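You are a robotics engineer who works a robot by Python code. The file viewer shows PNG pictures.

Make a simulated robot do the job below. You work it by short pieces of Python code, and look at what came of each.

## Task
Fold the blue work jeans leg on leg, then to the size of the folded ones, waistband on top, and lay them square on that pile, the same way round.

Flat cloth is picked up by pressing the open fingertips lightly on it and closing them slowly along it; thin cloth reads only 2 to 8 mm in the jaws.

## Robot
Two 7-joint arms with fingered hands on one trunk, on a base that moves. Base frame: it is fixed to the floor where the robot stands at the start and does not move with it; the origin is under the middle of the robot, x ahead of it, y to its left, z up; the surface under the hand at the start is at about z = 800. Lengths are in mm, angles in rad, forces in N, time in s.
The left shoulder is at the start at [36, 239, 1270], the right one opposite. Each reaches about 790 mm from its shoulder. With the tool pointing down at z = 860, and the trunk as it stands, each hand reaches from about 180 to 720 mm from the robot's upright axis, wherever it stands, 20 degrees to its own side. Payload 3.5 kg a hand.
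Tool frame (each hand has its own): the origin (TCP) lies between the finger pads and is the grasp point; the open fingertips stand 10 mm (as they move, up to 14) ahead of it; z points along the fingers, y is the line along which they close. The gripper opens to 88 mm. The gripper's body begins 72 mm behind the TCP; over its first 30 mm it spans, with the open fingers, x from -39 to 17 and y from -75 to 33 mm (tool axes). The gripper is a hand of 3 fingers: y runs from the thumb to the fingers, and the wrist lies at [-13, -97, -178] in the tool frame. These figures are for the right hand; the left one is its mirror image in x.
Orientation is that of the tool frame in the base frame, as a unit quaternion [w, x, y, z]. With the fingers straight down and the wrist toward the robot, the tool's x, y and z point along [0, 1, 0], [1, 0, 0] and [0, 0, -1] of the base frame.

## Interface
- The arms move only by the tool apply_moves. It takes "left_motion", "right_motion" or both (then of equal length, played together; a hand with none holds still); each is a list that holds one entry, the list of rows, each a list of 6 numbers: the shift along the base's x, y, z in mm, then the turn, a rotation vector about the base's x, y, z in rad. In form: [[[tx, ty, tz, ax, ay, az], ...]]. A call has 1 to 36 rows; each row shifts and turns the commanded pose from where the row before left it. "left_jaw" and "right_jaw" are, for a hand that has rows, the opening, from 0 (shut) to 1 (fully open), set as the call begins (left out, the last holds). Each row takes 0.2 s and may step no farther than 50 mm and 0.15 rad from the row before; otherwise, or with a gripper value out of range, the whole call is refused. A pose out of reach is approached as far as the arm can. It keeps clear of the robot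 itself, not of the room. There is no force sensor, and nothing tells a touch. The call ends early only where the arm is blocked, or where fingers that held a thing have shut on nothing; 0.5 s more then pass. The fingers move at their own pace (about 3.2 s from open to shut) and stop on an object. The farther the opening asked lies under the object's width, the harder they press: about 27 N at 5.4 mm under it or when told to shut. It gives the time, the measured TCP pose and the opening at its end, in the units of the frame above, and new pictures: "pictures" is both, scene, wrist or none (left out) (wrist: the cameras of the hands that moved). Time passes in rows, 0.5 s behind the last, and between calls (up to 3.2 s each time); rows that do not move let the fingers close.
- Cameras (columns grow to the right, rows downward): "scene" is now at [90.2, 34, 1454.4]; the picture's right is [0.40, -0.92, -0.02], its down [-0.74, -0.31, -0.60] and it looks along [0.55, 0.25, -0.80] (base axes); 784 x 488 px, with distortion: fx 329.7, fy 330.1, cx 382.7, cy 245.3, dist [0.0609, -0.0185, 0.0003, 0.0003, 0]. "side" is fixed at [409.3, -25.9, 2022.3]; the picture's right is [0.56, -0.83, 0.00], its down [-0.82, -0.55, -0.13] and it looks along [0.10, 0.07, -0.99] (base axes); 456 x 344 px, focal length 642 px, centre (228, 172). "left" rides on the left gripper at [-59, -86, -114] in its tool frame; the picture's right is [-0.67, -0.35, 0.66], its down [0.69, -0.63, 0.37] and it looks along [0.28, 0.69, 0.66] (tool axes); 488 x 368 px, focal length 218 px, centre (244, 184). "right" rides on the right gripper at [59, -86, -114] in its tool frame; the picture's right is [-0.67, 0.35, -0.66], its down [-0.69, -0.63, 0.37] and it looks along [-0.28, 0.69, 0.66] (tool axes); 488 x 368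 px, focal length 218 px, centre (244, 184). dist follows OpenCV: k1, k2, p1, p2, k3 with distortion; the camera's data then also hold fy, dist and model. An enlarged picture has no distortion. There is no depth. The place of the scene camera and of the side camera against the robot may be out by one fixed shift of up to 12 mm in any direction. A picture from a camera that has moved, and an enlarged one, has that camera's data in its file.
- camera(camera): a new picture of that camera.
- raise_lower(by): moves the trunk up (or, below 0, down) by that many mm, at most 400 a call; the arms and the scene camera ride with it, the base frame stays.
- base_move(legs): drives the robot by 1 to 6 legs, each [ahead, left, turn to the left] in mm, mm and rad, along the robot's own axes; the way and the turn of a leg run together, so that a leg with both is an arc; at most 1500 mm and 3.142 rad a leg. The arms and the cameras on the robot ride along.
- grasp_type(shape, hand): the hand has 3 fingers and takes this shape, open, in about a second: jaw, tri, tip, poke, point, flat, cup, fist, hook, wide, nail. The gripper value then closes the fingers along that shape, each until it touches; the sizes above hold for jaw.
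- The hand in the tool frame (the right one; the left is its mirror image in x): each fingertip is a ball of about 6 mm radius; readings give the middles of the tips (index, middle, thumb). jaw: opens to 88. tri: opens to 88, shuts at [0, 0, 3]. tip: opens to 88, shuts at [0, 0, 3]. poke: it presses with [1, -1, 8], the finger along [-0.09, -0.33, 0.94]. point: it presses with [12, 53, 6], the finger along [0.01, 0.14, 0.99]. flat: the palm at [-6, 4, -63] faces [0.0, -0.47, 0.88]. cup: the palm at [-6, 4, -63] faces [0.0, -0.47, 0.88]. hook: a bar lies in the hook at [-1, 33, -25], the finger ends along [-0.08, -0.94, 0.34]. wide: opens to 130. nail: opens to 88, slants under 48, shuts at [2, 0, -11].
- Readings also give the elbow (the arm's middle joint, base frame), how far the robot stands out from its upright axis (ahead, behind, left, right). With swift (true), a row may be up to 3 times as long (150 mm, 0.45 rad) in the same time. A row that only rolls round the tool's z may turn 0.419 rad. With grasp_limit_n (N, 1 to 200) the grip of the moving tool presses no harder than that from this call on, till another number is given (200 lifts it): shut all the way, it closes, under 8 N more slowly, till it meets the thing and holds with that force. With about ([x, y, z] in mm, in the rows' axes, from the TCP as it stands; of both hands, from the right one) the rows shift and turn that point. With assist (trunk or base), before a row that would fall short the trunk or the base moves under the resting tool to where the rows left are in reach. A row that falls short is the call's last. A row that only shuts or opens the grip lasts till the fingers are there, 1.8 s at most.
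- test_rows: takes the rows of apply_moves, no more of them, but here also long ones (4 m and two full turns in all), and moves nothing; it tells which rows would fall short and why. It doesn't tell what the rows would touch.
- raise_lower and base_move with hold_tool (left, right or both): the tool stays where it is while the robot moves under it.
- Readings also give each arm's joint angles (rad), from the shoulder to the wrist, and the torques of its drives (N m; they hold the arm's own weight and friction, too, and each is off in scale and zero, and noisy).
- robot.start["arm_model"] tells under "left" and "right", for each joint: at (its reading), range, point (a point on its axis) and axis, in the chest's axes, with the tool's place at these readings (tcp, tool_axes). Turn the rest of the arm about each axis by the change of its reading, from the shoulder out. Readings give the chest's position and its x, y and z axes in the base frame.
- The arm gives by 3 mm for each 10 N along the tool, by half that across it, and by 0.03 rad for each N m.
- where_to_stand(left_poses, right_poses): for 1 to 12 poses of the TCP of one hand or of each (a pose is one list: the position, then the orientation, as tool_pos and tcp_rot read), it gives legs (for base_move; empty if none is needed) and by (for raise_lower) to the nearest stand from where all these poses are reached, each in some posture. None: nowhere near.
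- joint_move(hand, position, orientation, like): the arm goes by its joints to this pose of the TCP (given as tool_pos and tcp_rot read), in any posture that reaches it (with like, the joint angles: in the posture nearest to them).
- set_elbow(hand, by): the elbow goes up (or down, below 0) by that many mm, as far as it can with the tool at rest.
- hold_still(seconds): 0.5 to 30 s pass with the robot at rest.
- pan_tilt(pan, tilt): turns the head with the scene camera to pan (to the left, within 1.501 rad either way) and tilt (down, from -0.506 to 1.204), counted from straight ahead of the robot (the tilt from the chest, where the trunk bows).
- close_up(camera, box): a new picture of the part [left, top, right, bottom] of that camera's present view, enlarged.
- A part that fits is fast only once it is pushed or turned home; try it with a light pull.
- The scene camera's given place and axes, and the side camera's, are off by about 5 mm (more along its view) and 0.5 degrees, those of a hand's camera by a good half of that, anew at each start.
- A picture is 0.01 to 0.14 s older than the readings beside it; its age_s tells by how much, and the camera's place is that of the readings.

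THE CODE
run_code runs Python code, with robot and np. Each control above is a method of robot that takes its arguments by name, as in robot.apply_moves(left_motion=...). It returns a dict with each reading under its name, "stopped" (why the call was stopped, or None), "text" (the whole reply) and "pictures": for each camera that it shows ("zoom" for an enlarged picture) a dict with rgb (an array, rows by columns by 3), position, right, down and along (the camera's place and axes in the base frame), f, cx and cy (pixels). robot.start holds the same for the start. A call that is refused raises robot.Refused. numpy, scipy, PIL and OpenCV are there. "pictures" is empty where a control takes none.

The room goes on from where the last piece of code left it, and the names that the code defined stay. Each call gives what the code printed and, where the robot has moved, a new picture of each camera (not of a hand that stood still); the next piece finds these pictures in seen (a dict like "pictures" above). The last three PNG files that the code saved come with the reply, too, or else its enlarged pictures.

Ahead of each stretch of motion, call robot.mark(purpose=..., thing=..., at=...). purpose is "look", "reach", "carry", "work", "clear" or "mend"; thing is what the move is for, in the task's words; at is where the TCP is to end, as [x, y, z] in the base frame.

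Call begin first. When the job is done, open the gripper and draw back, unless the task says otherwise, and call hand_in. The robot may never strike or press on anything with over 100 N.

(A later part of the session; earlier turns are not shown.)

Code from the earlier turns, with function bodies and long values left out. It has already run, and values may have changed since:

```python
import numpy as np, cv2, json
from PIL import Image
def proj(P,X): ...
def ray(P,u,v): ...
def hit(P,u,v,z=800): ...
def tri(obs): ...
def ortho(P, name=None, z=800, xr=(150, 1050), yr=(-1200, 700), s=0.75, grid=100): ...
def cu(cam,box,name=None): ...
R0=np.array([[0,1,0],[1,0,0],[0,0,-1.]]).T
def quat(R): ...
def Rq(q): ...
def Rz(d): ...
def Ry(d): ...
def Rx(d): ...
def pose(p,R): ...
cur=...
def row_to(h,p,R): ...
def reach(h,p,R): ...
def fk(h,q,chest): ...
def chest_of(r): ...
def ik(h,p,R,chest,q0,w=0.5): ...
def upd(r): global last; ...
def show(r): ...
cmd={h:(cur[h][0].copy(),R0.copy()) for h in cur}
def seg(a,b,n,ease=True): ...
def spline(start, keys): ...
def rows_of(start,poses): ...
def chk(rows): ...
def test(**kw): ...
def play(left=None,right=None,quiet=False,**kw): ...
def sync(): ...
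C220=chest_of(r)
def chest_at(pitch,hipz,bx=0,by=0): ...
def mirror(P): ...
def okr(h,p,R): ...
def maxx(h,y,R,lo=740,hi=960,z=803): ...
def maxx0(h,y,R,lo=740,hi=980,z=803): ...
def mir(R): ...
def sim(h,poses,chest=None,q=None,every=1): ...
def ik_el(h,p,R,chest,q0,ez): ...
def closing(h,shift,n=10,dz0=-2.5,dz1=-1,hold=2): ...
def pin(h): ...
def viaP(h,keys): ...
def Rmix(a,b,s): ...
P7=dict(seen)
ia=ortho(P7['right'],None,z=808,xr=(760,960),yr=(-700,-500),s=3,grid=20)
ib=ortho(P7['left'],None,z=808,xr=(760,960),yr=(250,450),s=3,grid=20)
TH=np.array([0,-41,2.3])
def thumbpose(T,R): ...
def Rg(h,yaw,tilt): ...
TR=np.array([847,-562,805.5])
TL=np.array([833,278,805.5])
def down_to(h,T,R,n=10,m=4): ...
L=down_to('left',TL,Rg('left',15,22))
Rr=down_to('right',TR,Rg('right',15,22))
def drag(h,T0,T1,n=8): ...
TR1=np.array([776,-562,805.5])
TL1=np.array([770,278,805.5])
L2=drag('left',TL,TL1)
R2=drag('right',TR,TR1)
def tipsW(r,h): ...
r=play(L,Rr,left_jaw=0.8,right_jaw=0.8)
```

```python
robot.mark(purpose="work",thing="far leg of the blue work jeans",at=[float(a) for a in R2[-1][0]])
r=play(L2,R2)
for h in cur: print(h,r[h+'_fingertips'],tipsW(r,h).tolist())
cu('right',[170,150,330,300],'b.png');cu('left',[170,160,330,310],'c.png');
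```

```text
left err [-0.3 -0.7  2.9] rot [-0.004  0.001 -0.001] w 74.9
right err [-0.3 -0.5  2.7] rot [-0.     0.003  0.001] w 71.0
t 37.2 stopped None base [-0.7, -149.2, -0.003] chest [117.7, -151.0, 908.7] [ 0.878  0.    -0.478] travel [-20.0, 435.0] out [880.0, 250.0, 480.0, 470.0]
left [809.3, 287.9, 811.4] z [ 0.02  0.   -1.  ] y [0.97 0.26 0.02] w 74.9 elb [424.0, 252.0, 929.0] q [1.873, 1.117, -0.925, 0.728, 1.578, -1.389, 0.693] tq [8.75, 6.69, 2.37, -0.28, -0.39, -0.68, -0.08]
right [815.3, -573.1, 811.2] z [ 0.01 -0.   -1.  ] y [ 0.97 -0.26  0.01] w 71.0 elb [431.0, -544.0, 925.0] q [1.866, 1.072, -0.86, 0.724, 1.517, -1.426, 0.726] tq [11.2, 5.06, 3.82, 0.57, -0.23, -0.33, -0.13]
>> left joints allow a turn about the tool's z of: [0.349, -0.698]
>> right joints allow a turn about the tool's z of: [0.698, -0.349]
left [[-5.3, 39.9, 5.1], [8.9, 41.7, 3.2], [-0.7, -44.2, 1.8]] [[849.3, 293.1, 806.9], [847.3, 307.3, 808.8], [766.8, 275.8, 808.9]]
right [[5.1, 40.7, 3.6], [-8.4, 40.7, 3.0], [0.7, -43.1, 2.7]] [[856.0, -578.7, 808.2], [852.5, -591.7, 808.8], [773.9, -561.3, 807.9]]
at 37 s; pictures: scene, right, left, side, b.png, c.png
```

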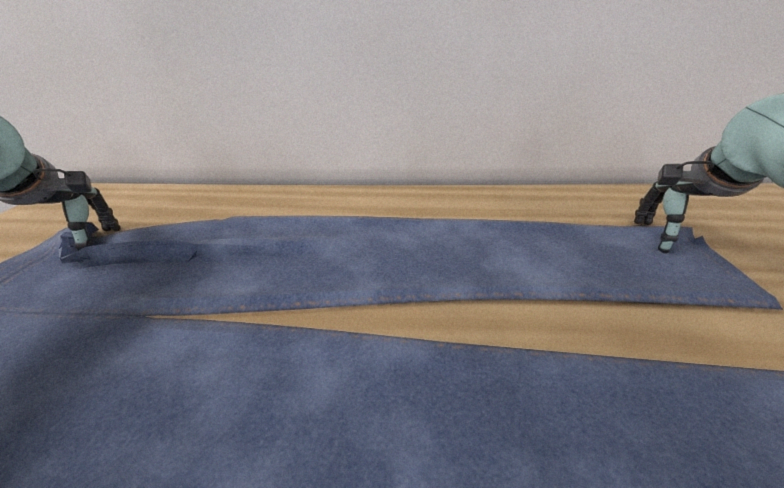

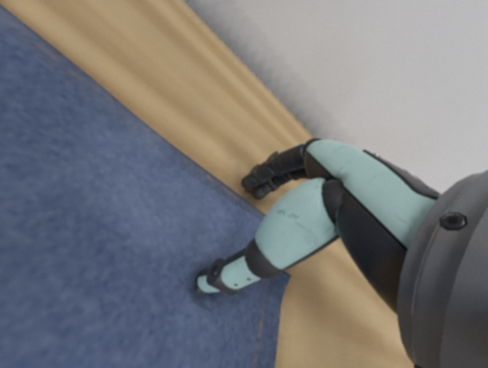

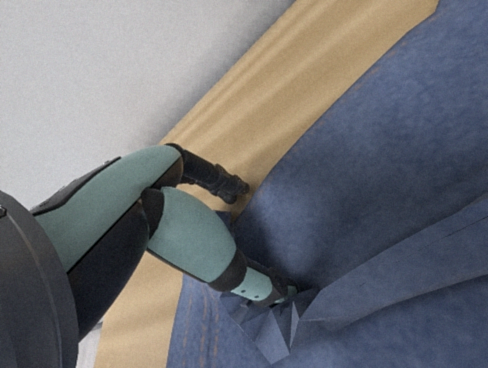

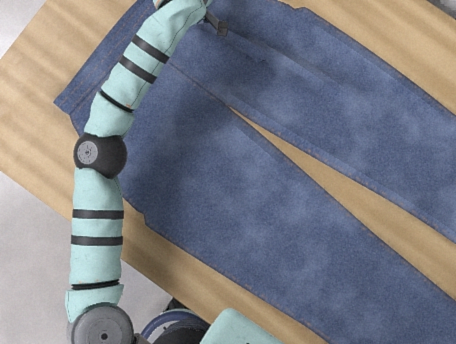

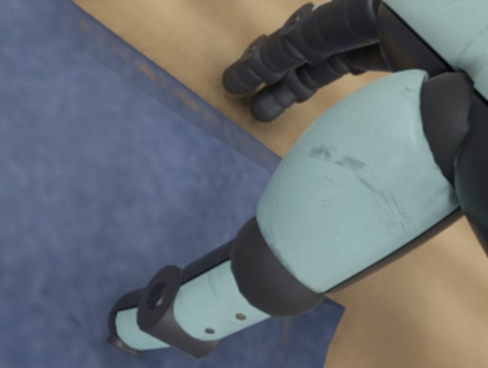

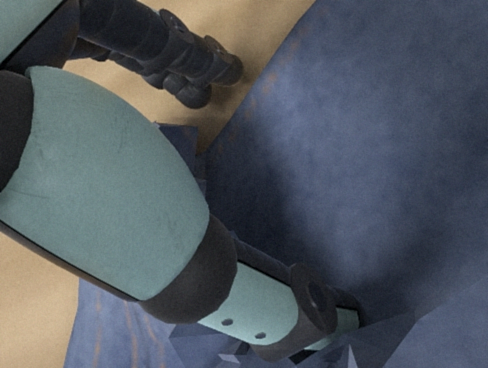

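```python
def gather(h,T,yaw,y0=-41,y1=-9,n=13,t0=1,t1=3,hold=3):
    out=[]
    for i in range(1,n+1):
        s=i/n;R=Rg(h,yaw,t0+(t1-t0)*min(1,2*s))
        out.append((T-R@np.array([0,y0+(y1-y0)*s,2.3]),R))
    return out+[out[-1]]*hold
L=gather('left',TL1,15);Rr=gather('right',TR1,15)
robot.mark(purpose="reach",thing="far leg of the blue work jeans",at=[float(a) for a in Rr[-1][0]])
r=play(L,Rr,left_jaw=0,right_jaw=0)
for h in cur: print(h,r[h+'_fingertips'],tipsW(r,h).tolist())
cu('right',[170,150,330,300],'b.png');cu('left',[170,160,330,310],'c.png');
```

```text
left err [-2.  -1.   4.7] rot [-0.002 -0.001 -0.001] w 23.1
right err [-1.7 -0.5  4.3] rot [-0.002 -0.002 -0.006] w 0.0
t 40.9 stopped None base [-0.7, -149.2, -0.003] chest [116.1, -151.1, 909.0] [ 0.879  0.    -0.477] travel [-20.0, 435.0] out [830.0, 250.0, 510.0, 510.0]
left [776.6, 279.3, 813.0] z [ 0.05  0.01 -1.  ] y [0.96 0.26 0.05] w 23.1 elb [387.0, 297.0, 930.0] q [1.791, 1.306, -0.983, 1.098, 1.602, -1.368, 0.899] tq [6.59, 6.07, 2.95, -1.16, -0.32, -0.66, 0.09]
right [782.9, -564.8, 812.6] z [ 0.05 -0.02 -1.  ] y [ 0.96 -0.26  0.05] w 0.0 elb [396.0, -590.0, 922.0] q [1.768, 1.253, -0.908, 1.098, 1.545, -1.424, 0.948] tq [8.02, 4.17, 3.7, -0.57, -0.12, -0.68, -0.09]
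>> left joints allow a turn about the tool's z of: [0.873, -1.222]
>> right joints allow a turn about the tool's z of: [1.222, -0.873]
left [[-4.9, 47.3, 2.9], [9.0, 2.0, 3.9], [-1.0, -12.1, 2.7]] [[823.6, 286.8, 812.6], [776.4, 288.6, 809.2], [765.3, 275.2, 809.7]]
right [[5.4, 1.9, 2.9], [-8.7, -1.0, 3.8], [1.0, -12.0, 1.1]] [[786.3, -560.1, 809.8], [779.8, -573.0, 808.8], [771.7, -560.7, 810.8]]
at 41 s; pictures: scene, right, left, side, b.png, c.png
```

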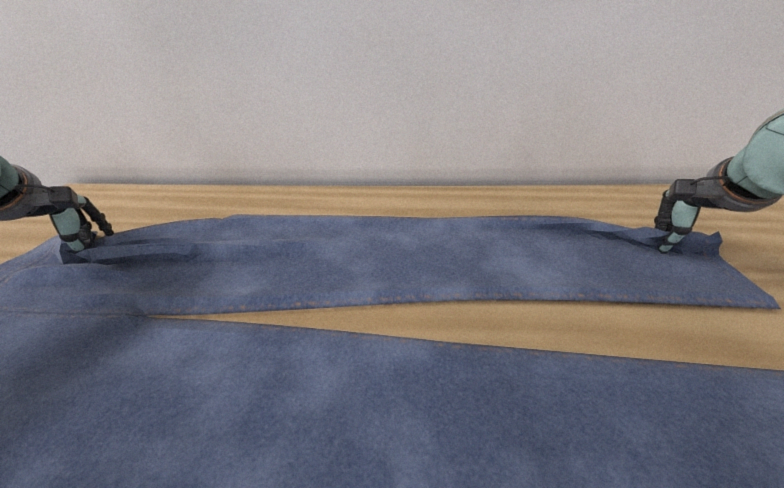

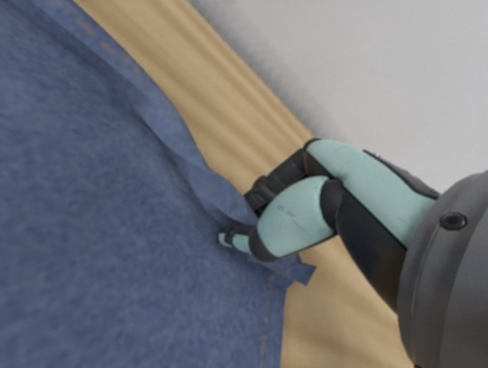

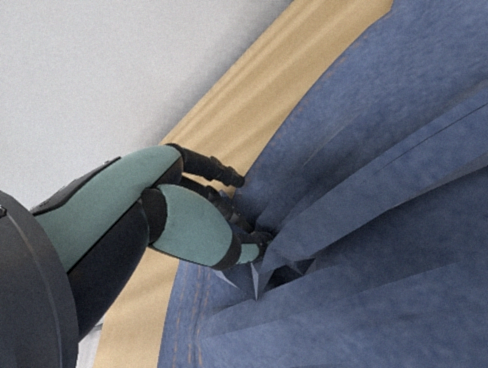

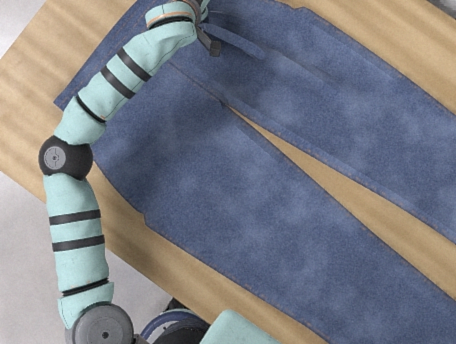

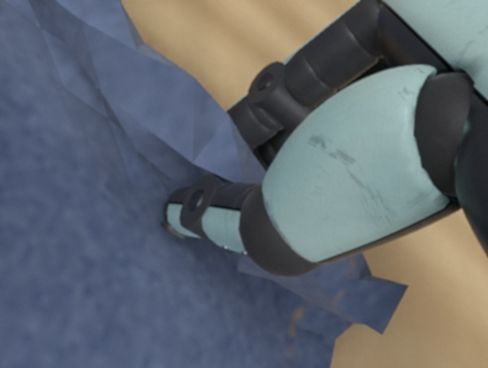

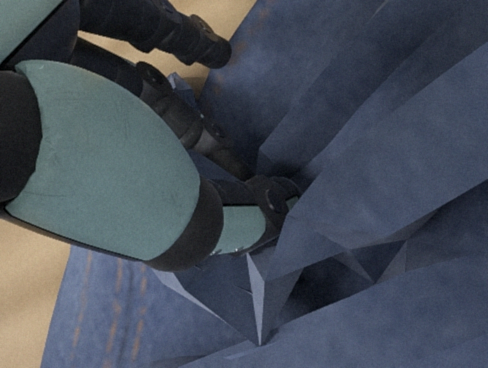

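```python
r=robot.hold_still(seconds=1.0);upd(r);show(r)
for h in cur: print(h,r[h+'_fingertips'],tipsW(r,h).tolist())
cu('scene',[10,180,170,290],'a.png');cu('left',[190,160,330,300],'c.png');cu('side',[130,0,290,110],'b.png');
```

```text
t 42.0 stopped None base [-0.7, -149.2, -0.003] chest [117.1, -150.4, 908.6] [ 0.878  0.    -0.478] travel [-20.0, 435.0] out [820.0, 250.0, 510.0, 500.0]
left [777.1, 280.6, 809.6] z [ 0.05  0.01 -1.  ] y [0.96 0.26 0.05] w 1.7 elb [386.0, 297.0, 929.0] q [1.785, 1.307, -0.983, 1.101, 1.599, -1.363, 0.901] tq [8.94, 7.41, 5.06, -0.72, -0.22, -0.1, 0.15]
right [783.2, -564.5, 812.6] z [ 0.05 -0.02 -1.  ] y [ 0.96 -0.26  0.05] w 0.0 elb [396.0, -590.0, 922.0] q [1.77, 1.257, -0.908, 1.101, 1.546, -1.428, 0.949] tq [8.25, 4.44, 4.15, 0.26, 0.07, -0.14, 0.02]
left [[-4.0, 23.1, 2.6], [7.8, -10.4, -1.5], [-2.3, 21.1, -10.2]] [[800.5, 282.7, 808.2], [765.0, 285.4, 810.6], [797.6, 283.7, 820.8]]
right [[5.4, 0.2, 2.4], [-8.7, -1.0, 3.8], [1.0, -11.9, 3.5]] [[784.9, -559.4, 810.2], [780.1, -572.7, 808.8], [772.2, -560.4, 808.5]]
at 42 s; pictures: scene, left, side, a.png, c.png, b.png
```

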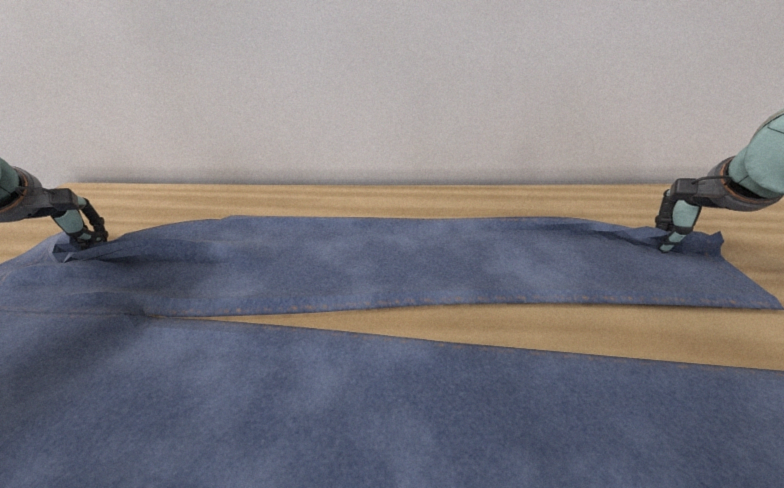

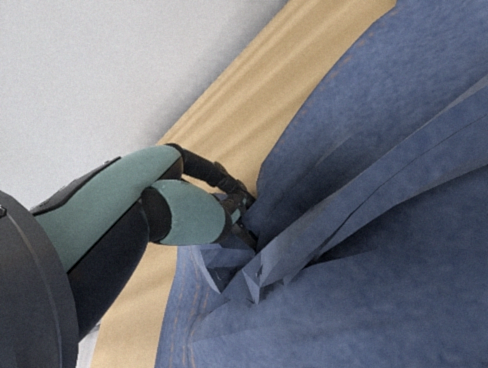

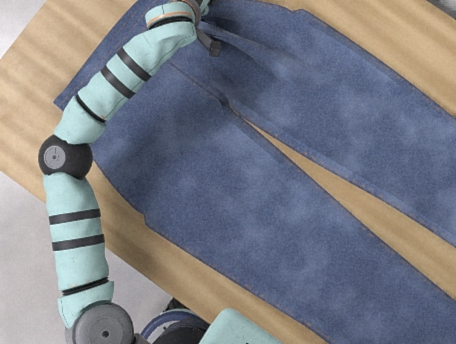

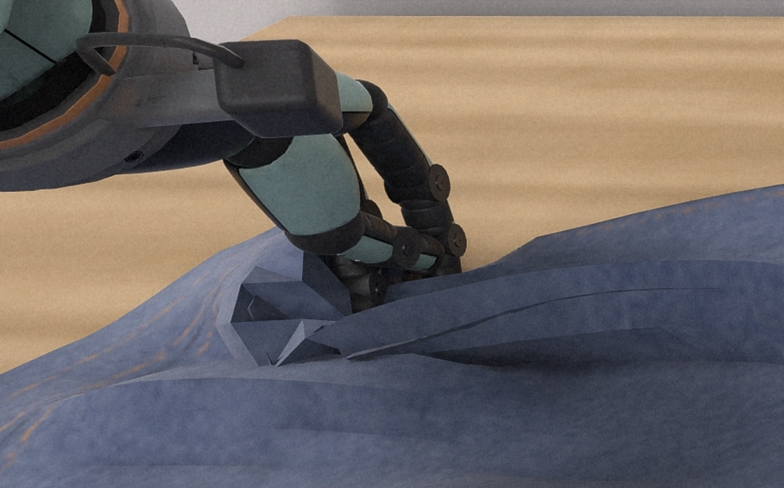

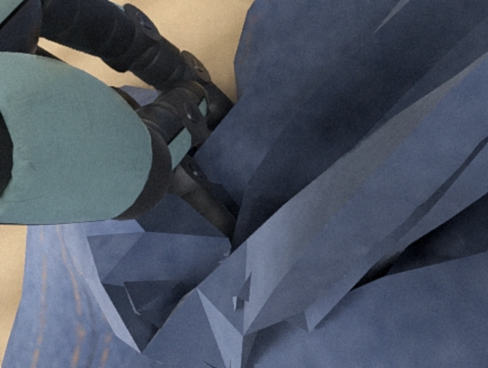

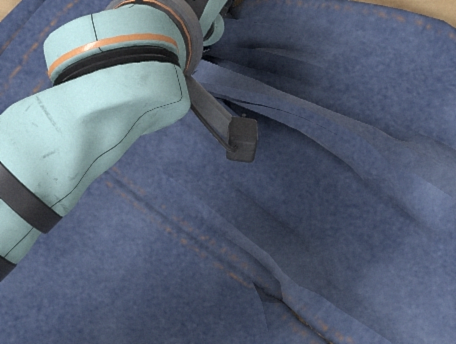

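```python
robot.mark(purpose="mend",thing="far leg of the blue work jeans",at=[785,270,865])
p,R=cmd['left']
L=spline(cmd['left'],[(2,p+[0,0,8],R),(7,p+[3,-2,35],R),(11,np.array([785,270,865.]),R)])
r=play(left=L,left_jaw=0.8)
print(r['left_fingertips'])
cu('scene',[0,170,240,330],'a.png');cu('left',[150,140,420,368],'c.png');
ortho(robot.camera(camera='left')['pictures']['left'],'b.png',z=810,xr=(640,940),yr=(60,440),s=3,grid=20);
```

```text
left err [-1.4  0.6  1. ] rot [-0.003  0.002 -0.001] w 69.0
t 44.9 stopped None base [-0.7, -149.2, -0.003] chest [117.0, -150.4, 908.8] [ 0.878  0.    -0.478] travel [-20.0, 435.0] out [840.0, 250.0, 500.0, 500.0]
left [783.6, 270.6, 866.0] z [ 0.05  0.01 -1.  ] y [0.96 0.26 0.05] w 69.0 elb [401.0, 278.0, 951.0] q [1.922, 1.248, -0.962, 0.991, 1.637, -1.51, 0.885] tq [8.83, 6.28, 5.01, 0.25, -0.22, 0.41, 0.17]
right [783.1, -564.6, 812.6] z [ 0.05 -0.02 -1.  ] y [ 0.96 -0.26  0.05] w 0.0 elb [396.0, -590.0, 922.0] q [1.768, 1.255, -0.908, 1.1, 1.546, -1.428, 0.948] tq [8.37, 3.88, 3.9, -0.02, 0.14, -0.16, 0.0]
>> left joints allow a turn about the tool's z of: [0.698, -1.047]
[[-5.2, 41.2, 2.6], [9.0, 40.9, 2.9], [-0.4, -40.5, 1.5]]
at 45 s; pictures: scene, left, side, a.png, c.png, b.png
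```

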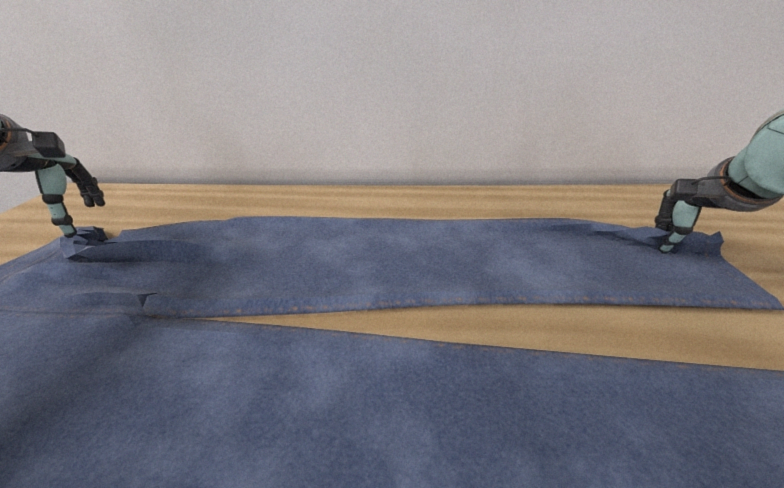

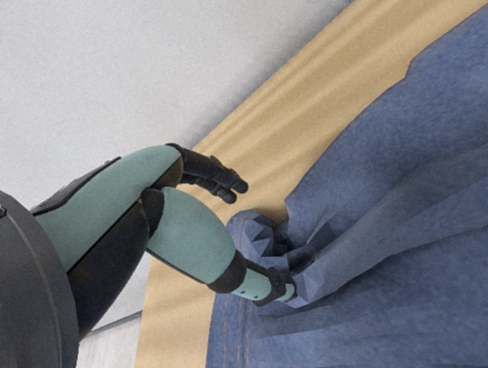

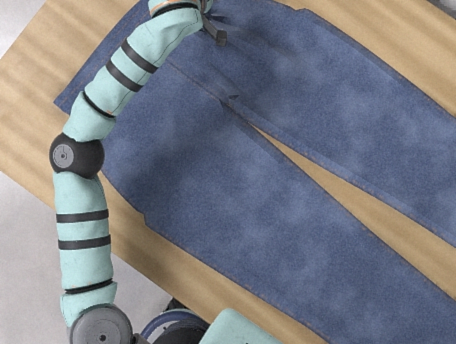

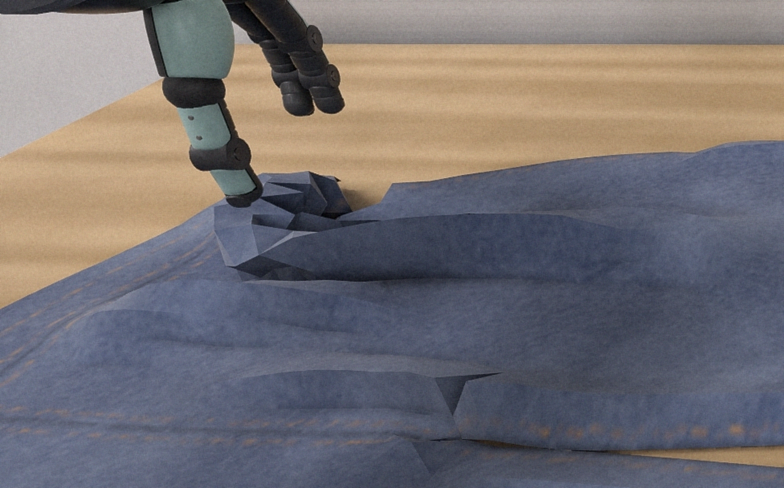

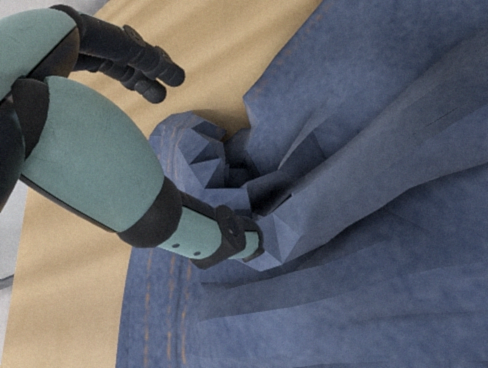

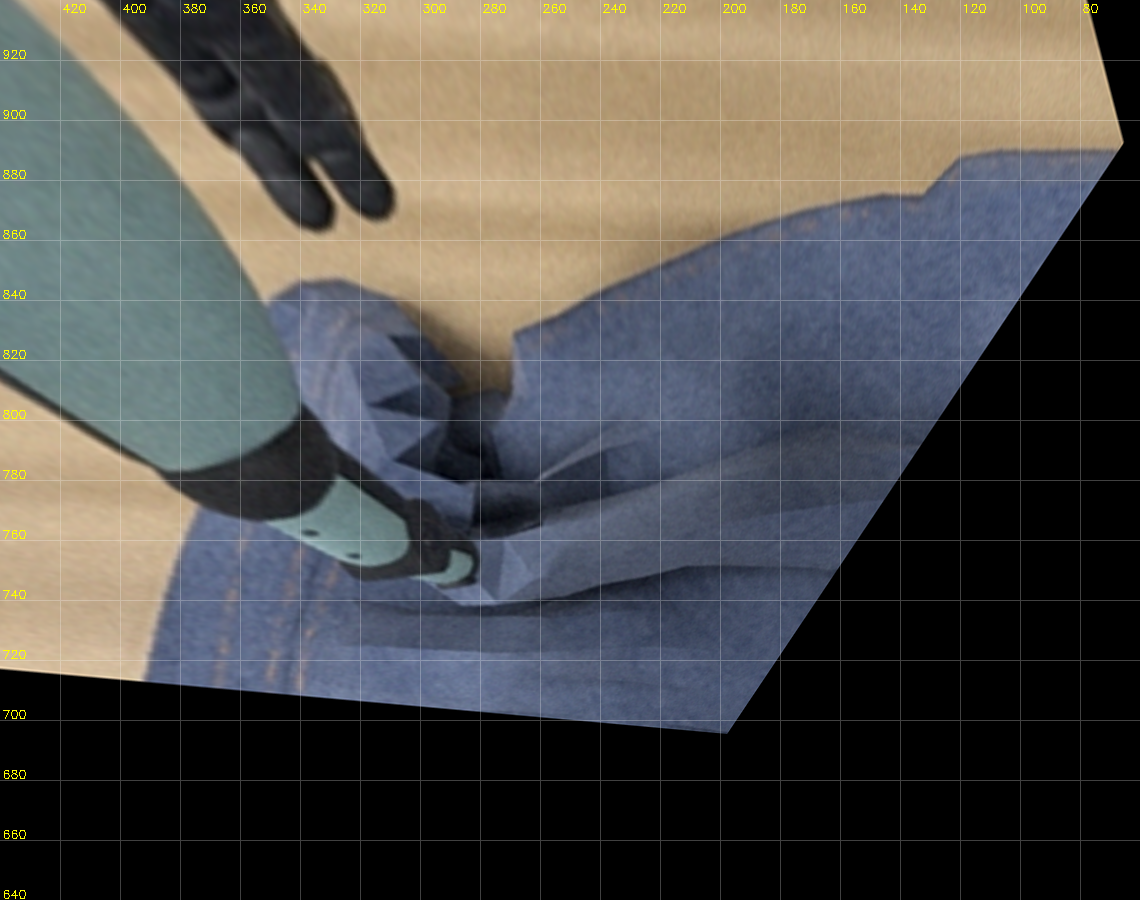

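```python
PL_a=robot.camera(camera='left')['pictures']['left']
robot.mark(purpose="mend",thing="waistband corner of the jeans",at=[785,352,862])
L=seg(cmd['left'],([785,352,862],Rg('left',15,3)),4)
test(left=L)
r=play(left=L)
PL_b=robot.camera(camera='left')['pictures']['left']
cu('scene',[0,170,200,300],'a.png');cu('left',[150,150,380,330],'c.png');
ortho(PL_b,'b.png',z=810,xr=(660,920),yr=(160,460),s=3.5,grid=20);
```

```text
{'left_motion': (24.4, 0.0, 4)}
every row is in reach
left fingertips at the last pose, as now bent (base frame): [[825.0, 359.0, 863.0], [822.0, 372.0, 863.0], [745.0, 342.0, 859.0]]
left err [-0.9  0.7  0.9] rot [-0.003  0.002 -0.001] w 69.0
t 46.2 stopped None base [-0.7, -149.2, -0.003] chest [117.0, -150.3, 908.8] [ 0.878  0.    -0.478] travel [-20.0, 435.0] out [840.0, 250.0, 540.0, 500.0]
left [784.1, 352.7, 862.9] z [ 0.05  0.01 -1.  ] y [0.96 0.26 0.05] w 69.0 elb [408.0, 270.0, 953.0] q [1.937, 1.213, -0.89, 0.642, 1.648, -1.433, 0.525] tq [9.32, 6.04, 3.16, 1.07, -0.2, 0.44, 0.19]
right [783.0, -564.6, 812.6] z [ 0.05 -0.02 -1.  ] y [ 0.96 -0.26  0.05] w 0.0 elb [396.0, -590.0, 922.0] q [1.768, 1.257, -0.908, 1.101, 1.546, -1.426, 0.948] tq [8.62, 3.75, 3.8, 0.12, 0.12, -0.08, 0.0]
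>> left joints allow a turn about the tool's z of: [0.175, -0.873]
at 46 s; pictures: scene, left, side, a.png, c.png, b.png
```

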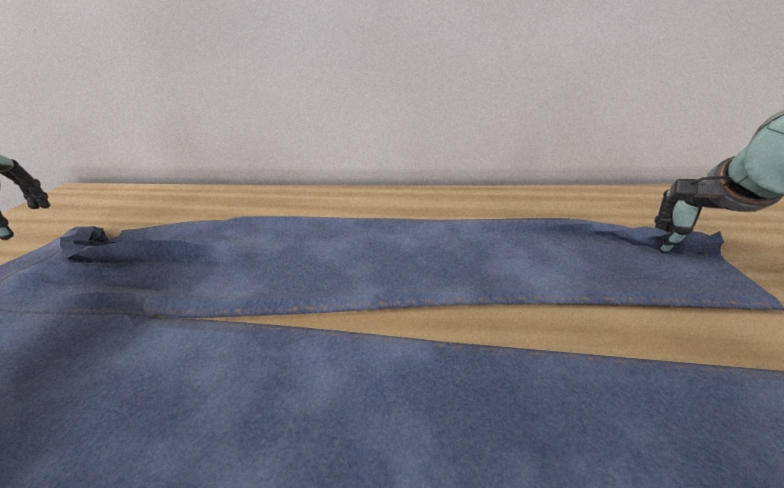

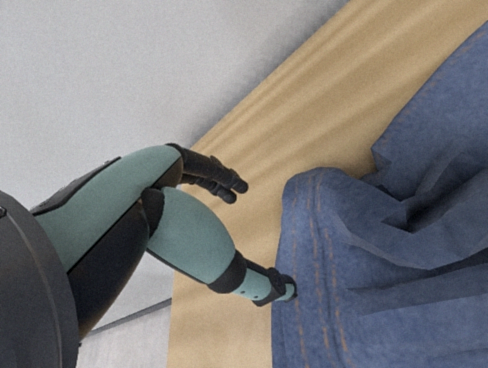

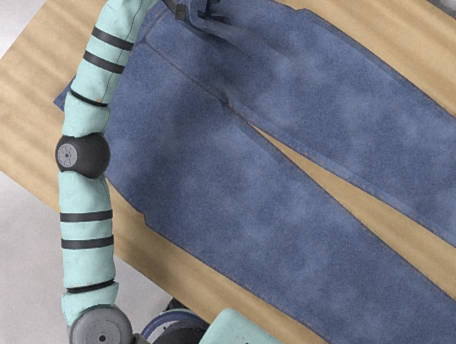

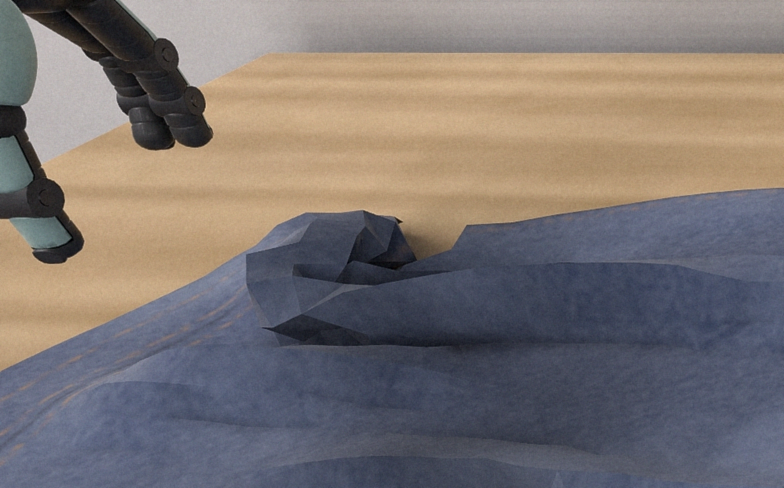

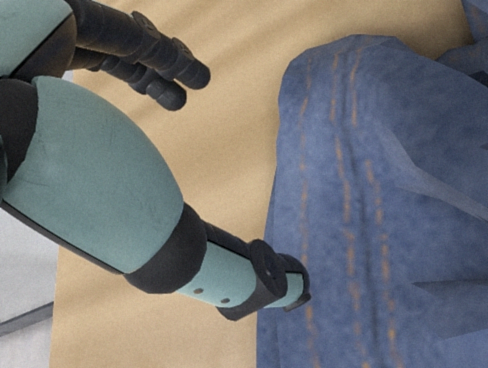

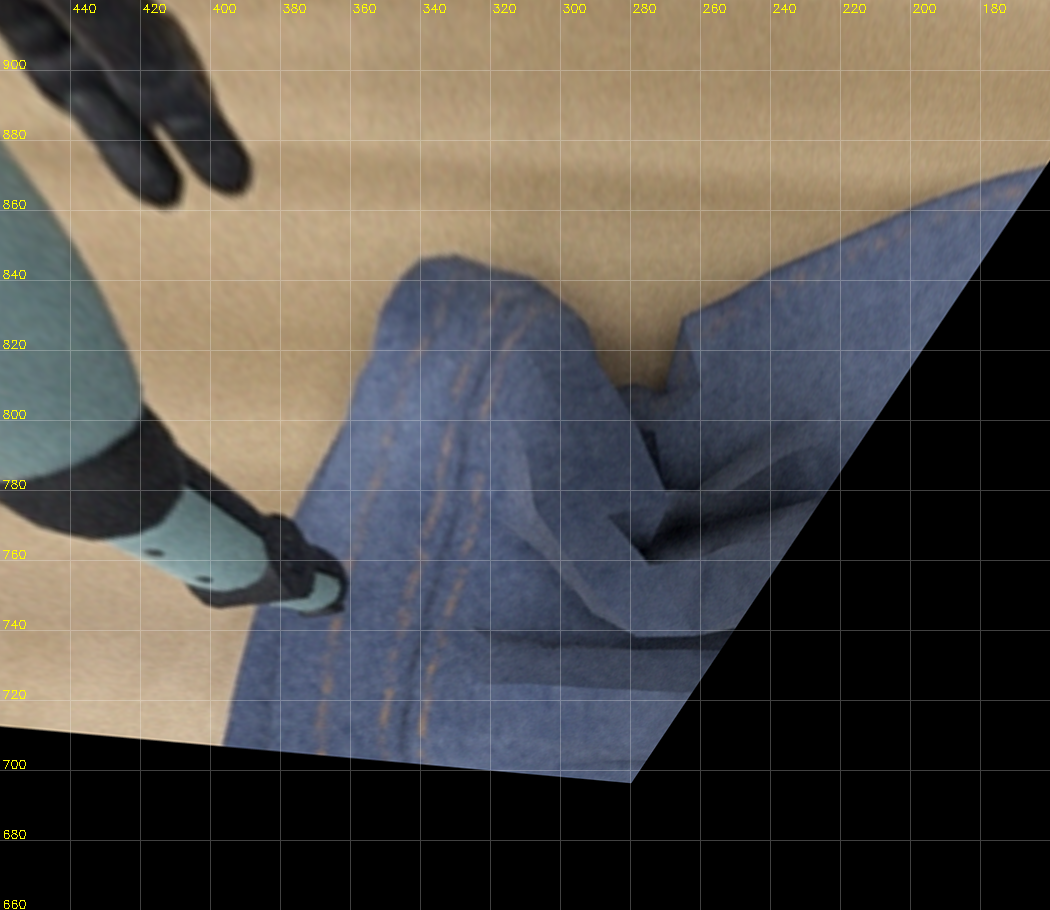

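```python
TL1=np.array([768,331,806.]);R=Rg('left',0,6)
a=thumbpose(TL1+[-2,2,40],R);b=thumbpose(TL1,R)
L=spline(cmd['left'],[(3,a[0],R),(7,b[0],R)])
test(left=L)
robot.mark(purpose="reach",thing="waistband corner of the jeans",at=[float(v) for v in b[0]])
r=play(left=L);print(tipsW(r,'left').tolist())
cu('scene',[0,170,200,300],'a.png');cu('left',[150,150,380,330],'c.png');
```

```text
{'left_motion': (13.2, 0.089, 7)}
every row is in reach
left fingertips at the last pose, as now bent (base frame): [[849.0, 327.0, 815.0], [849.0, 341.0, 815.0], [767.0, 332.0, 808.0]]
left err [-0.8  0.6  3.3] rot [-0.006 -0.003 -0.003] w 68.3
t 48.1 stopped None base [-0.7, -149.2, -0.003] chest [116.4, -150.9, 909.1] [ 0.879  0.    -0.477] travel [-20.0, 435.0] out [870.0, 250.0, 550.0, 510.0]
left [807.7, 331.6, 815.9] z [ 0.11 -0.01 -0.99] y [ 0.99 -0.    0.11] w 68.3 elb [421.0, 257.0, 927.0] q [1.841, 1.126, -0.77, 0.522, 1.728, -1.274, 0.105] tq [7.91, 5.35, 1.95, 0.01, -0.11, -0.42, 0.09]
right [782.8, -564.8, 812.5] z [ 0.05 -0.02 -1.  ] y [ 0.96 -0.26  0.05] w 0.0 elb [396.0, -590.0, 922.0] q [1.768, 1.255, -0.908, 1.1, 1.546, -1.426, 0.948] tq [8.84, 4.05, 3.84, -0.25, -0.02, -0.62, -0.12]
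>> left joints allow a turn about the tool's z of: [0.0, -1.047]
[[848.9, 326.3, 817.8], [848.7, 340.5, 817.4], [766.5, 332.6, 809.6]]
at 48 s; pictures: scene, left, side, a.png, c.png
```

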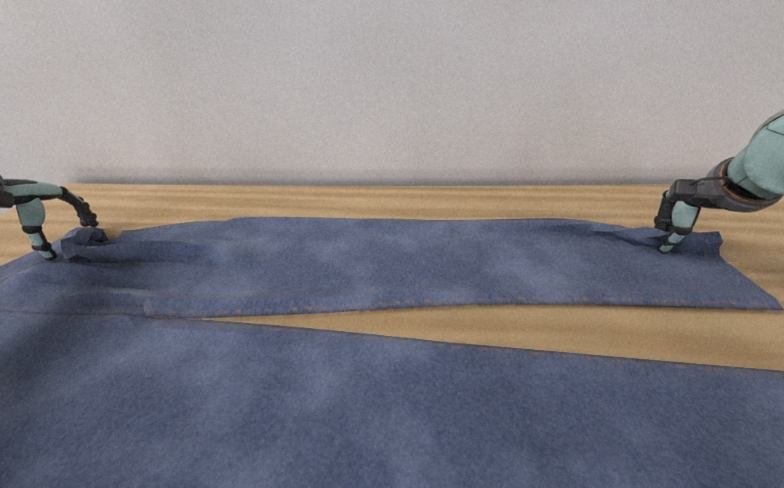

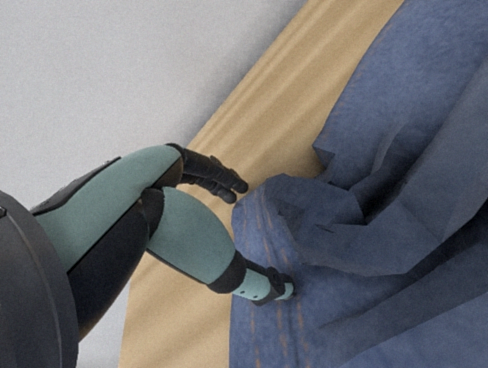

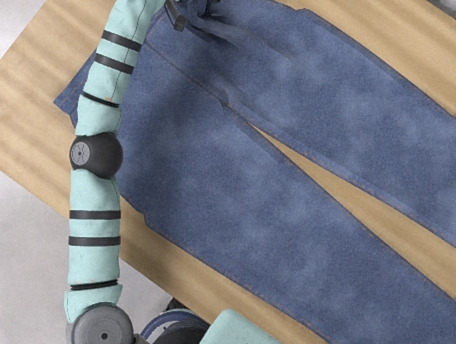

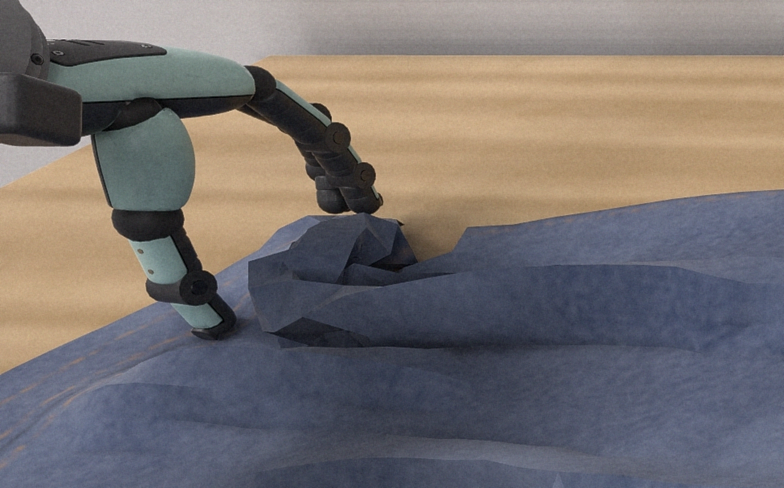

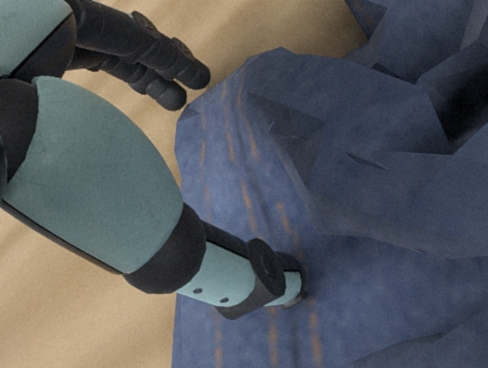

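```python
def gather2(h,T,yaw,tilts,y0=-41,y1=-9,n=13,hold=3):
    out=[]
    for i in range(1,n+1):
        s=i/n;R=Rg(h,yaw,np.interp(i,*tilts))
        out.append((T-R@np.array([0,y0+(y1-y0)*s,2.3]),R))
    return out+[out[-1]]*hold
L=gather2('left',TL1,0,([0,3,13],[6,2,3]))
test(left=L)
robot.mark(purpose="reach",thing="waistband corner of the jeans",at=[float(v) for v in L[-1][0]])
r=play(left=L,left_jaw=0);print(r['left_fingertips'],tipsW(r,'left').tolist())
cu('scene',[0,170,200,300],'a.png');cu('left',[150,150,380,330],'c.png');
r=robot.hold_still(seconds=0.5);upd(r);print(r['left_fingertips'],r['right_fingertips'],r['left_gripper_width'])
```

```text
{'left_motion': (2.6, 0.023, 16)}
every row is in reach
left fingertips at the last pose, as now bent (base frame): [[817.0, 327.0, 810.0], [817.0, 341.0, 810.0], [735.0, 333.0, 806.0]]
left err [-1.8  0.3  4.6] rot [-0.003 -0.007 -0.001] w 0.0
t 51.6 stopped None base [-0.7, -149.2, -0.003] chest [116.5, -150.9, 907.9] [ 0.878  0.    -0.478] travel [-20.0, 435.0] out [820.0, 250.0, 550.0, 510.0]
left [775.1, 331.3, 813.4] z [ 0.06 -0.   -1.  ] y [ 1.   -0.    0.06] w 0.0 elb [388.0, 296.0, 922.0] q [1.749, 1.288, -0.84, 0.822, 1.815, -1.319, 0.29] tq [5.62, 6.59, 2.05, 0.19, -0.24, -0.72, 0.03]
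right [782.8, -564.7, 812.6] z [ 0.05 -0.02 -1.  ] y [ 0.96 -0.26  0.05] w 0.0 elb [397.0, -590.0, 921.0] q [1.772, 1.255, -0.908, 1.1, 1.546, -1.428, 0.948] tq [8.2, 4.23, 3.83, -0.2, 0.0, -0.51, -0.06]
>> left joints allow a turn about the tool's z of: [0.349, -1.396]
[[-5.5, 4.8, 3.6], [9.2, 4.7, 3.8], [-0.3, -11.1, 2.7]] [[780.1, 325.8, 810.1], [780.0, 340.5, 809.9], [764.2, 331.0, 810.0]]
[[-5.5, 4.8, 3.6], [9.2, 4.7, 3.8], [0.1, -10.6, 1.4]] [[5.3, 2.1, 3.2], [-8.7, -1.0, 3.8], [1.6, -12.3, 1.9]] 0.0
at 52 s; pictures: scene, left, side, a.png, c.png
```

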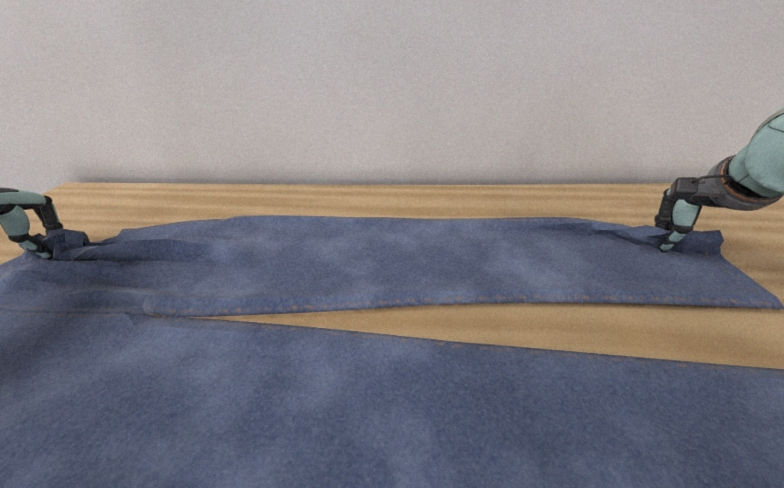

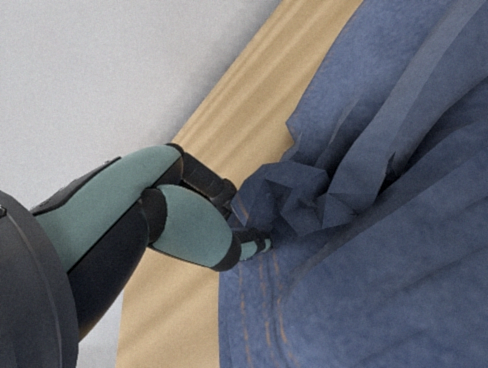

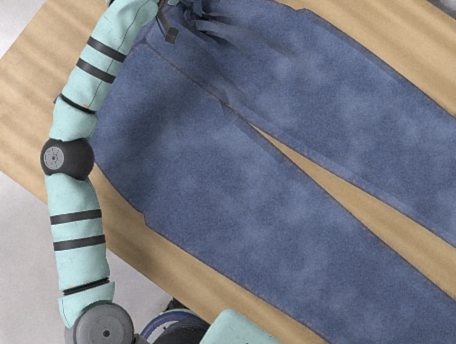

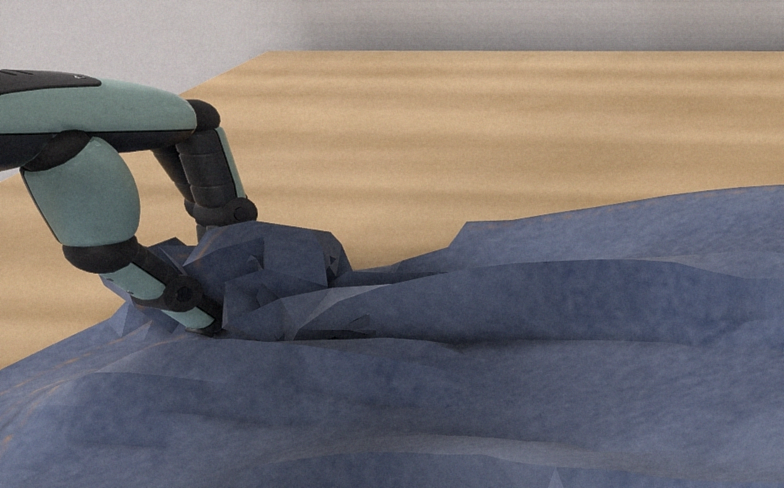

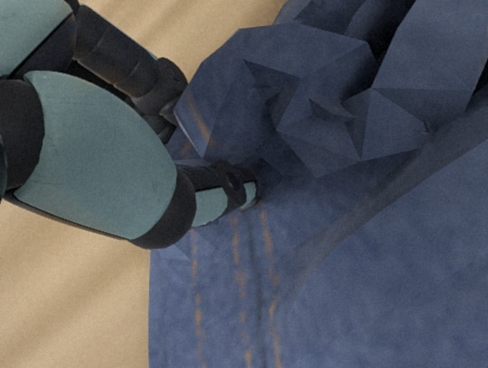

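```python
off={'left':np.array([0,-5,2.]),'right':np.array([0,-6,2.])}
print(pin('left'),pin('right'))
L=viaP('left',[(3,[768,342,845],Rg('left',3,8)),(7,[738,354,888],Rg('left',7,18)),(10,[700,356,910],Rg('left',10,26)),(13,[662,356,916],Rg('left',10,32))])
Rr=viaP('right',[(3,[774,-562,850],Rg('right',15,8)),(7,[742,-561,908],Rg('right',13,18)),(10,[700,-560,938],Rg('right',10,26)),(13,[655,-560,948],Rg('right',10,32))])
test(left=L,right=Rr);sim('left',L,every=6);sim('right',Rr,every=6)
robot.mark(purpose="work",thing="far leg of the blue work jeans",at=[float(a) for a in Rr[-1][0]])
r=play(L,Rr);print(r['left_fingertips'],r['right_fingertips'])
```

```text
[771.97881735 331.         806.50893269] [ 778.87864038 -562.77132937  805.95659673]
{'left_motion': (15.8, 0.05, 13), 'right_motion': (18.5, 0.05, 13)}
every row is in reach
left fingertips at the last pose, as now bent (base frame): [[670.0, 354.0, 921.0], [668.0, 367.0, 921.0], [657.0, 356.0, 915.0]]
right fingertips at the last pose, as now bent (base frame): [[663.0, -555.0, 953.0], [659.0, -570.0, 951.0], [650.0, -558.0, 946.0]]
left 0 [776. 335. 822.] e 0.0 0.0 elb [390. 297. 924.] wr [665. 346. 992.] [ 1.75  1.29 -0.84  0.82  1.79 -1.3   0.3 ]
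left 6 [742. 355. 891.] e 0.0 0.0 elb [320. 346. 946.] wr [ 595.  349. 1031.] [ 1.64  1.58 -0.8   1.23  1.68 -1.09  0.55]
left 12 [665. 357. 920.] e 0.0 0.0 elb [ 203.  365. 1005.] wr [ 489.  338. 1020.] [ 1.44  2.04 -0.89  1.74  1.37 -0.6   0.95]
right 0 [ 784. -564.  823.] e 0.0 0.0 elb [ 398. -590.  922.] wr [ 673. -547.  993.] [ 1.78  1.26 -0.9   1.11  1.53 -1.41  0.95]
right 6 [ 747. -562.  912.] e 0.0 0.0 elb [ 347. -630.  950.] wr [ 601. -541. 1051.] [ 1.77  1.49 -0.84  1.46  1.46 -1.36  1.08]
right 12 [ 659. -561.  953.] e 0.0 0.0 elb [ 231. -667.  993.] wr [ 483. -543. 1052.] [ 1.62  1.93 -0.8   1.95  1.32 -1.05  1.28]
left err [-1.4 -1.1  0.5] rot [-0.005  0.003 -0.004] w 0.0
right err [-1.1  0.6  0.6] rot [0.004 0.005 0.002] w 0.0
t 55.1 stopped None base [-0.7, -149.2, -0.003] chest [116.0, -150.8, 910.0] [ 0.88   0.    -0.476] travel [-20.0, 435.0] out [680.0, 250.0, 580.0, 590.0]
left [663.7, 355.5, 920.8] z [ 0.52  0.09 -0.85] y [0.84 0.15 0.53] w 0.0 elb [197.0, 363.0, 1011.9] q [1.368, 2.061, -0.831, 1.745, 1.389, -0.581, 0.941] tq [4.16, 11.01, 6.29, -3.63, -0.68, -0.07, 0.03]
right [657.9, -560.1, 953.5] z [ 0.52 -0.09 -0.85] y [ 0.84 -0.15  0.53] w 0.0 elb [225.0, -668.0, 996.0] q [1.585, 1.934, -0.766, 1.955, 1.333, -1.047, 1.279] tq [6.24, 5.93, 8.3, -3.03, -0.84, -0.35, -0.1]
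>> left joints allow a turn about the tool's z of: [0.0, -1.571]
>> right joints allow a turn about the tool's z of: [1.222, -2.269]
[[-5.7, 3.6, 3.9], [10.1, 3.8, 3.6], [0.1, -10.6, 1.4]] [[5.3, 2.1, 3.2], [-8.7, -1.0, 3.8], [0.8, -12.2, 2.8]]
at 55 s; pictures: scene, right, left, side
```

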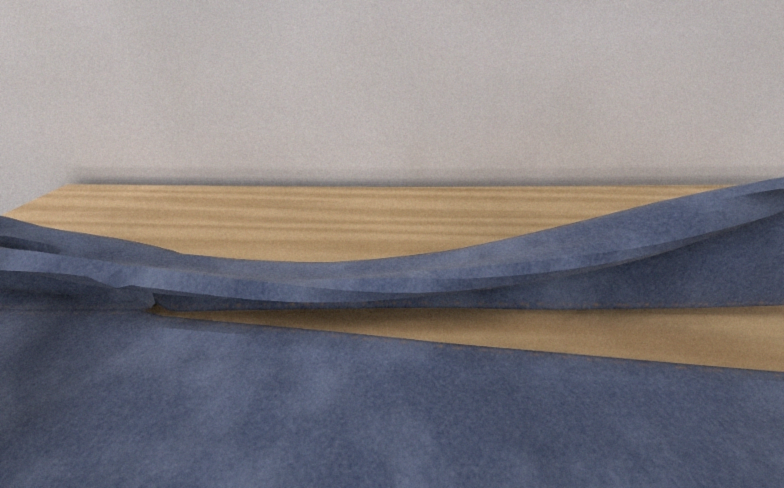

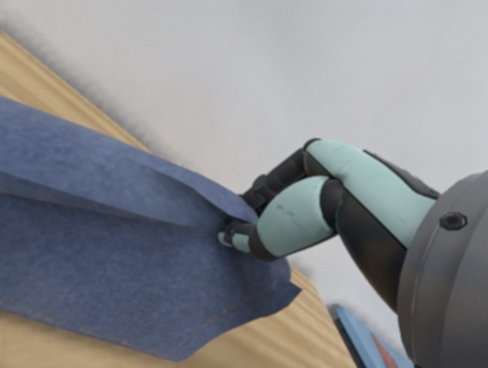

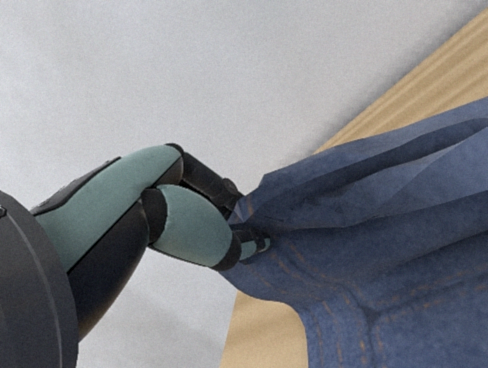

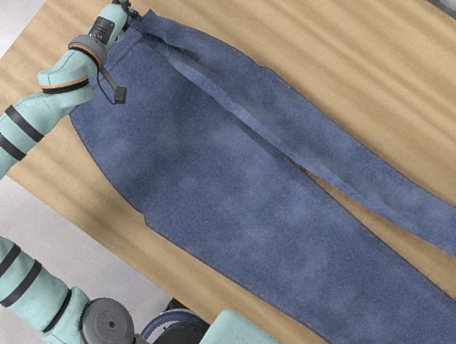

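```python
ch=(C220[0]+np.array([0,-151,0]),C220[1])
L=viaP('left',[(4,[612,357,902],Rg('left',10,38)),(8,[575,358,868],Rg('left',10,44)),(12,[553,358,830],Rg('left',10,50))])
Rr=viaP('right',[(4,[580,-560,925],Rg('right',10,38)),(8,[510,-560,880],Rg('right',10,44)),(12,[455,-559,832],Rg('right',10,50))])
for h,v in (('left',L),('right',Rr)):
    print('now');sim(h,v,every=4)
    print('raised');sim(h,[cmd[h]]*2+v,chest=ch,every=4)
ortho(seen['side'],'a.png',z=810,xr=(300,950),yr=(-500,500),s=1.3,grid=50);
```

```text
now
left 0 [651. 357. 919.] e 0.0 0.0 elb [ 186.  361. 1021.] wr [ 473.  338. 1013.] [ 1.37  2.12 -0.89  1.81  1.25 -0.5   1.06]
left 4 [604. 358. 900.] e 0.0 0.0 elb [ 133.  359. 1018.] wr [417. 338. 976.] [ 1.69  2.27 -1.32  2.04  0.64 -0.4   1.56]
left 8 [570. 358. 864.] e 0.0 0.0 elb [ 95. 366. 971.] wr [376. 337. 919.] [ 2.13  2.38 -1.83  2.17  0.1  -0.44  1.87]
left 11 [555. 358. 835.] e 0.0 0.0 elb [ 75. 364. 923.] wr [357. 336. 875.] [ 2.4   2.49 -2.15  2.21 -0.21 -0.45  1.98]
raised
left 0 [665. 357. 920.] e 0.0 0.0 elb [ 207.  373. 1063.] wr [ 489.  338. 1020.] [ 1.    1.67 -0.83  1.6   0.79 -0.5   1.27]
left 4 [626. 357. 911.] e 0.0 0.0 elb [ 171.  379. 1080.] wr [443. 338. 997.] [ 0.64  1.79 -0.61  1.76  0.29 -0.48  1.81]
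left 8 [585. 358. 882.] e 0.0 0.0 elb [ 153.  378. 1100.] wr [394. 337. 948.] [ 0.31  1.89 -0.53  1.89 -0.32 -0.67  2.56]
left 12 [559. 358. 845.] e 0.0 0.0 elb [ 147.  384. 1075.] wr [362. 337. 890.] [ 0.19  1.81 -0.56  1.92 -0.54 -0.91  2.81]
left 13 [555. 358. 835.] e 0.0 0.0 elb [ 145.  386. 1063.] wr [357. 336. 875.] [ 0.18  1.77 -0.57  1.91 -0.58 -0.95  2.83]
now
right 0 [ 640. -561.  949.] e 0.0 0.0 elb [ 205. -667. 1008.] wr [ 461. -542. 1044.] [ 1.56  2.02 -0.81  2.04  1.25 -0.96  1.36]
right 4 [ 565. -561.  921.] e 0.0 0.0 elb [ 115. -651. 1032.] wr [ 378. -540.  997.] [ 1.67  2.35 -1.1   2.38  0.81 -0.76  1.73]
right 8 [ 498. -560.  874.] e 27.7 0.1 elb [  54. -642. 1004.] wr [ 326. -575.  940.] [ 1.89  2.54 -1.56  2.48  0.23 -0.49  1.92]
right 11 [ 457. -559.  838.] e 45.1 0.16 elb [  58. -635. 1024.] wr [ 286. -598.  854.] [ 1.67  2.54 -1.87  2.48 -0.91 -0.8   2.97]
raised
right 0 [ 659. -561.  953.] e 0.0 0.0 elb [ 225. -667. 1074.] wr [ 483. -542. 1052.] [ 1.22  1.64 -0.92  1.86  0.8  -0.88  1.53]
right 4 [ 602. -561.  937.] e 0.0 0.0 elb [ 177. -676. 1101.] wr [ 419. -541. 1023.] [ 1.04  1.83 -0.91  2.11  0.48 -0.88  1.92]
right 8 [ 529. -561.  898.] e 0.0 0.0 elb [ 144. -672. 1128.] wr [ 338. -540.  963.] [ 0.86  1.99 -1.07  2.36 -0.01 -1.08  2.49]
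right 12 [ 470. -560.  850.] e 0.0 0.0 elb [ 145. -678. 1111.] wr [ 273. -538.  895.] [ 0.69  1.95 -1.25  2.44 -0.32 -1.45  2.83]
right 13 [ 457. -559.  838.] e 0.0 0.0 elb [ 147. -681. 1101.] wr [ 260. -537.  878.] [ 0.65  1.92 -1.29  2.44 -0.37 -1.54  2.88]
at 55 s; pictures: a.png
```

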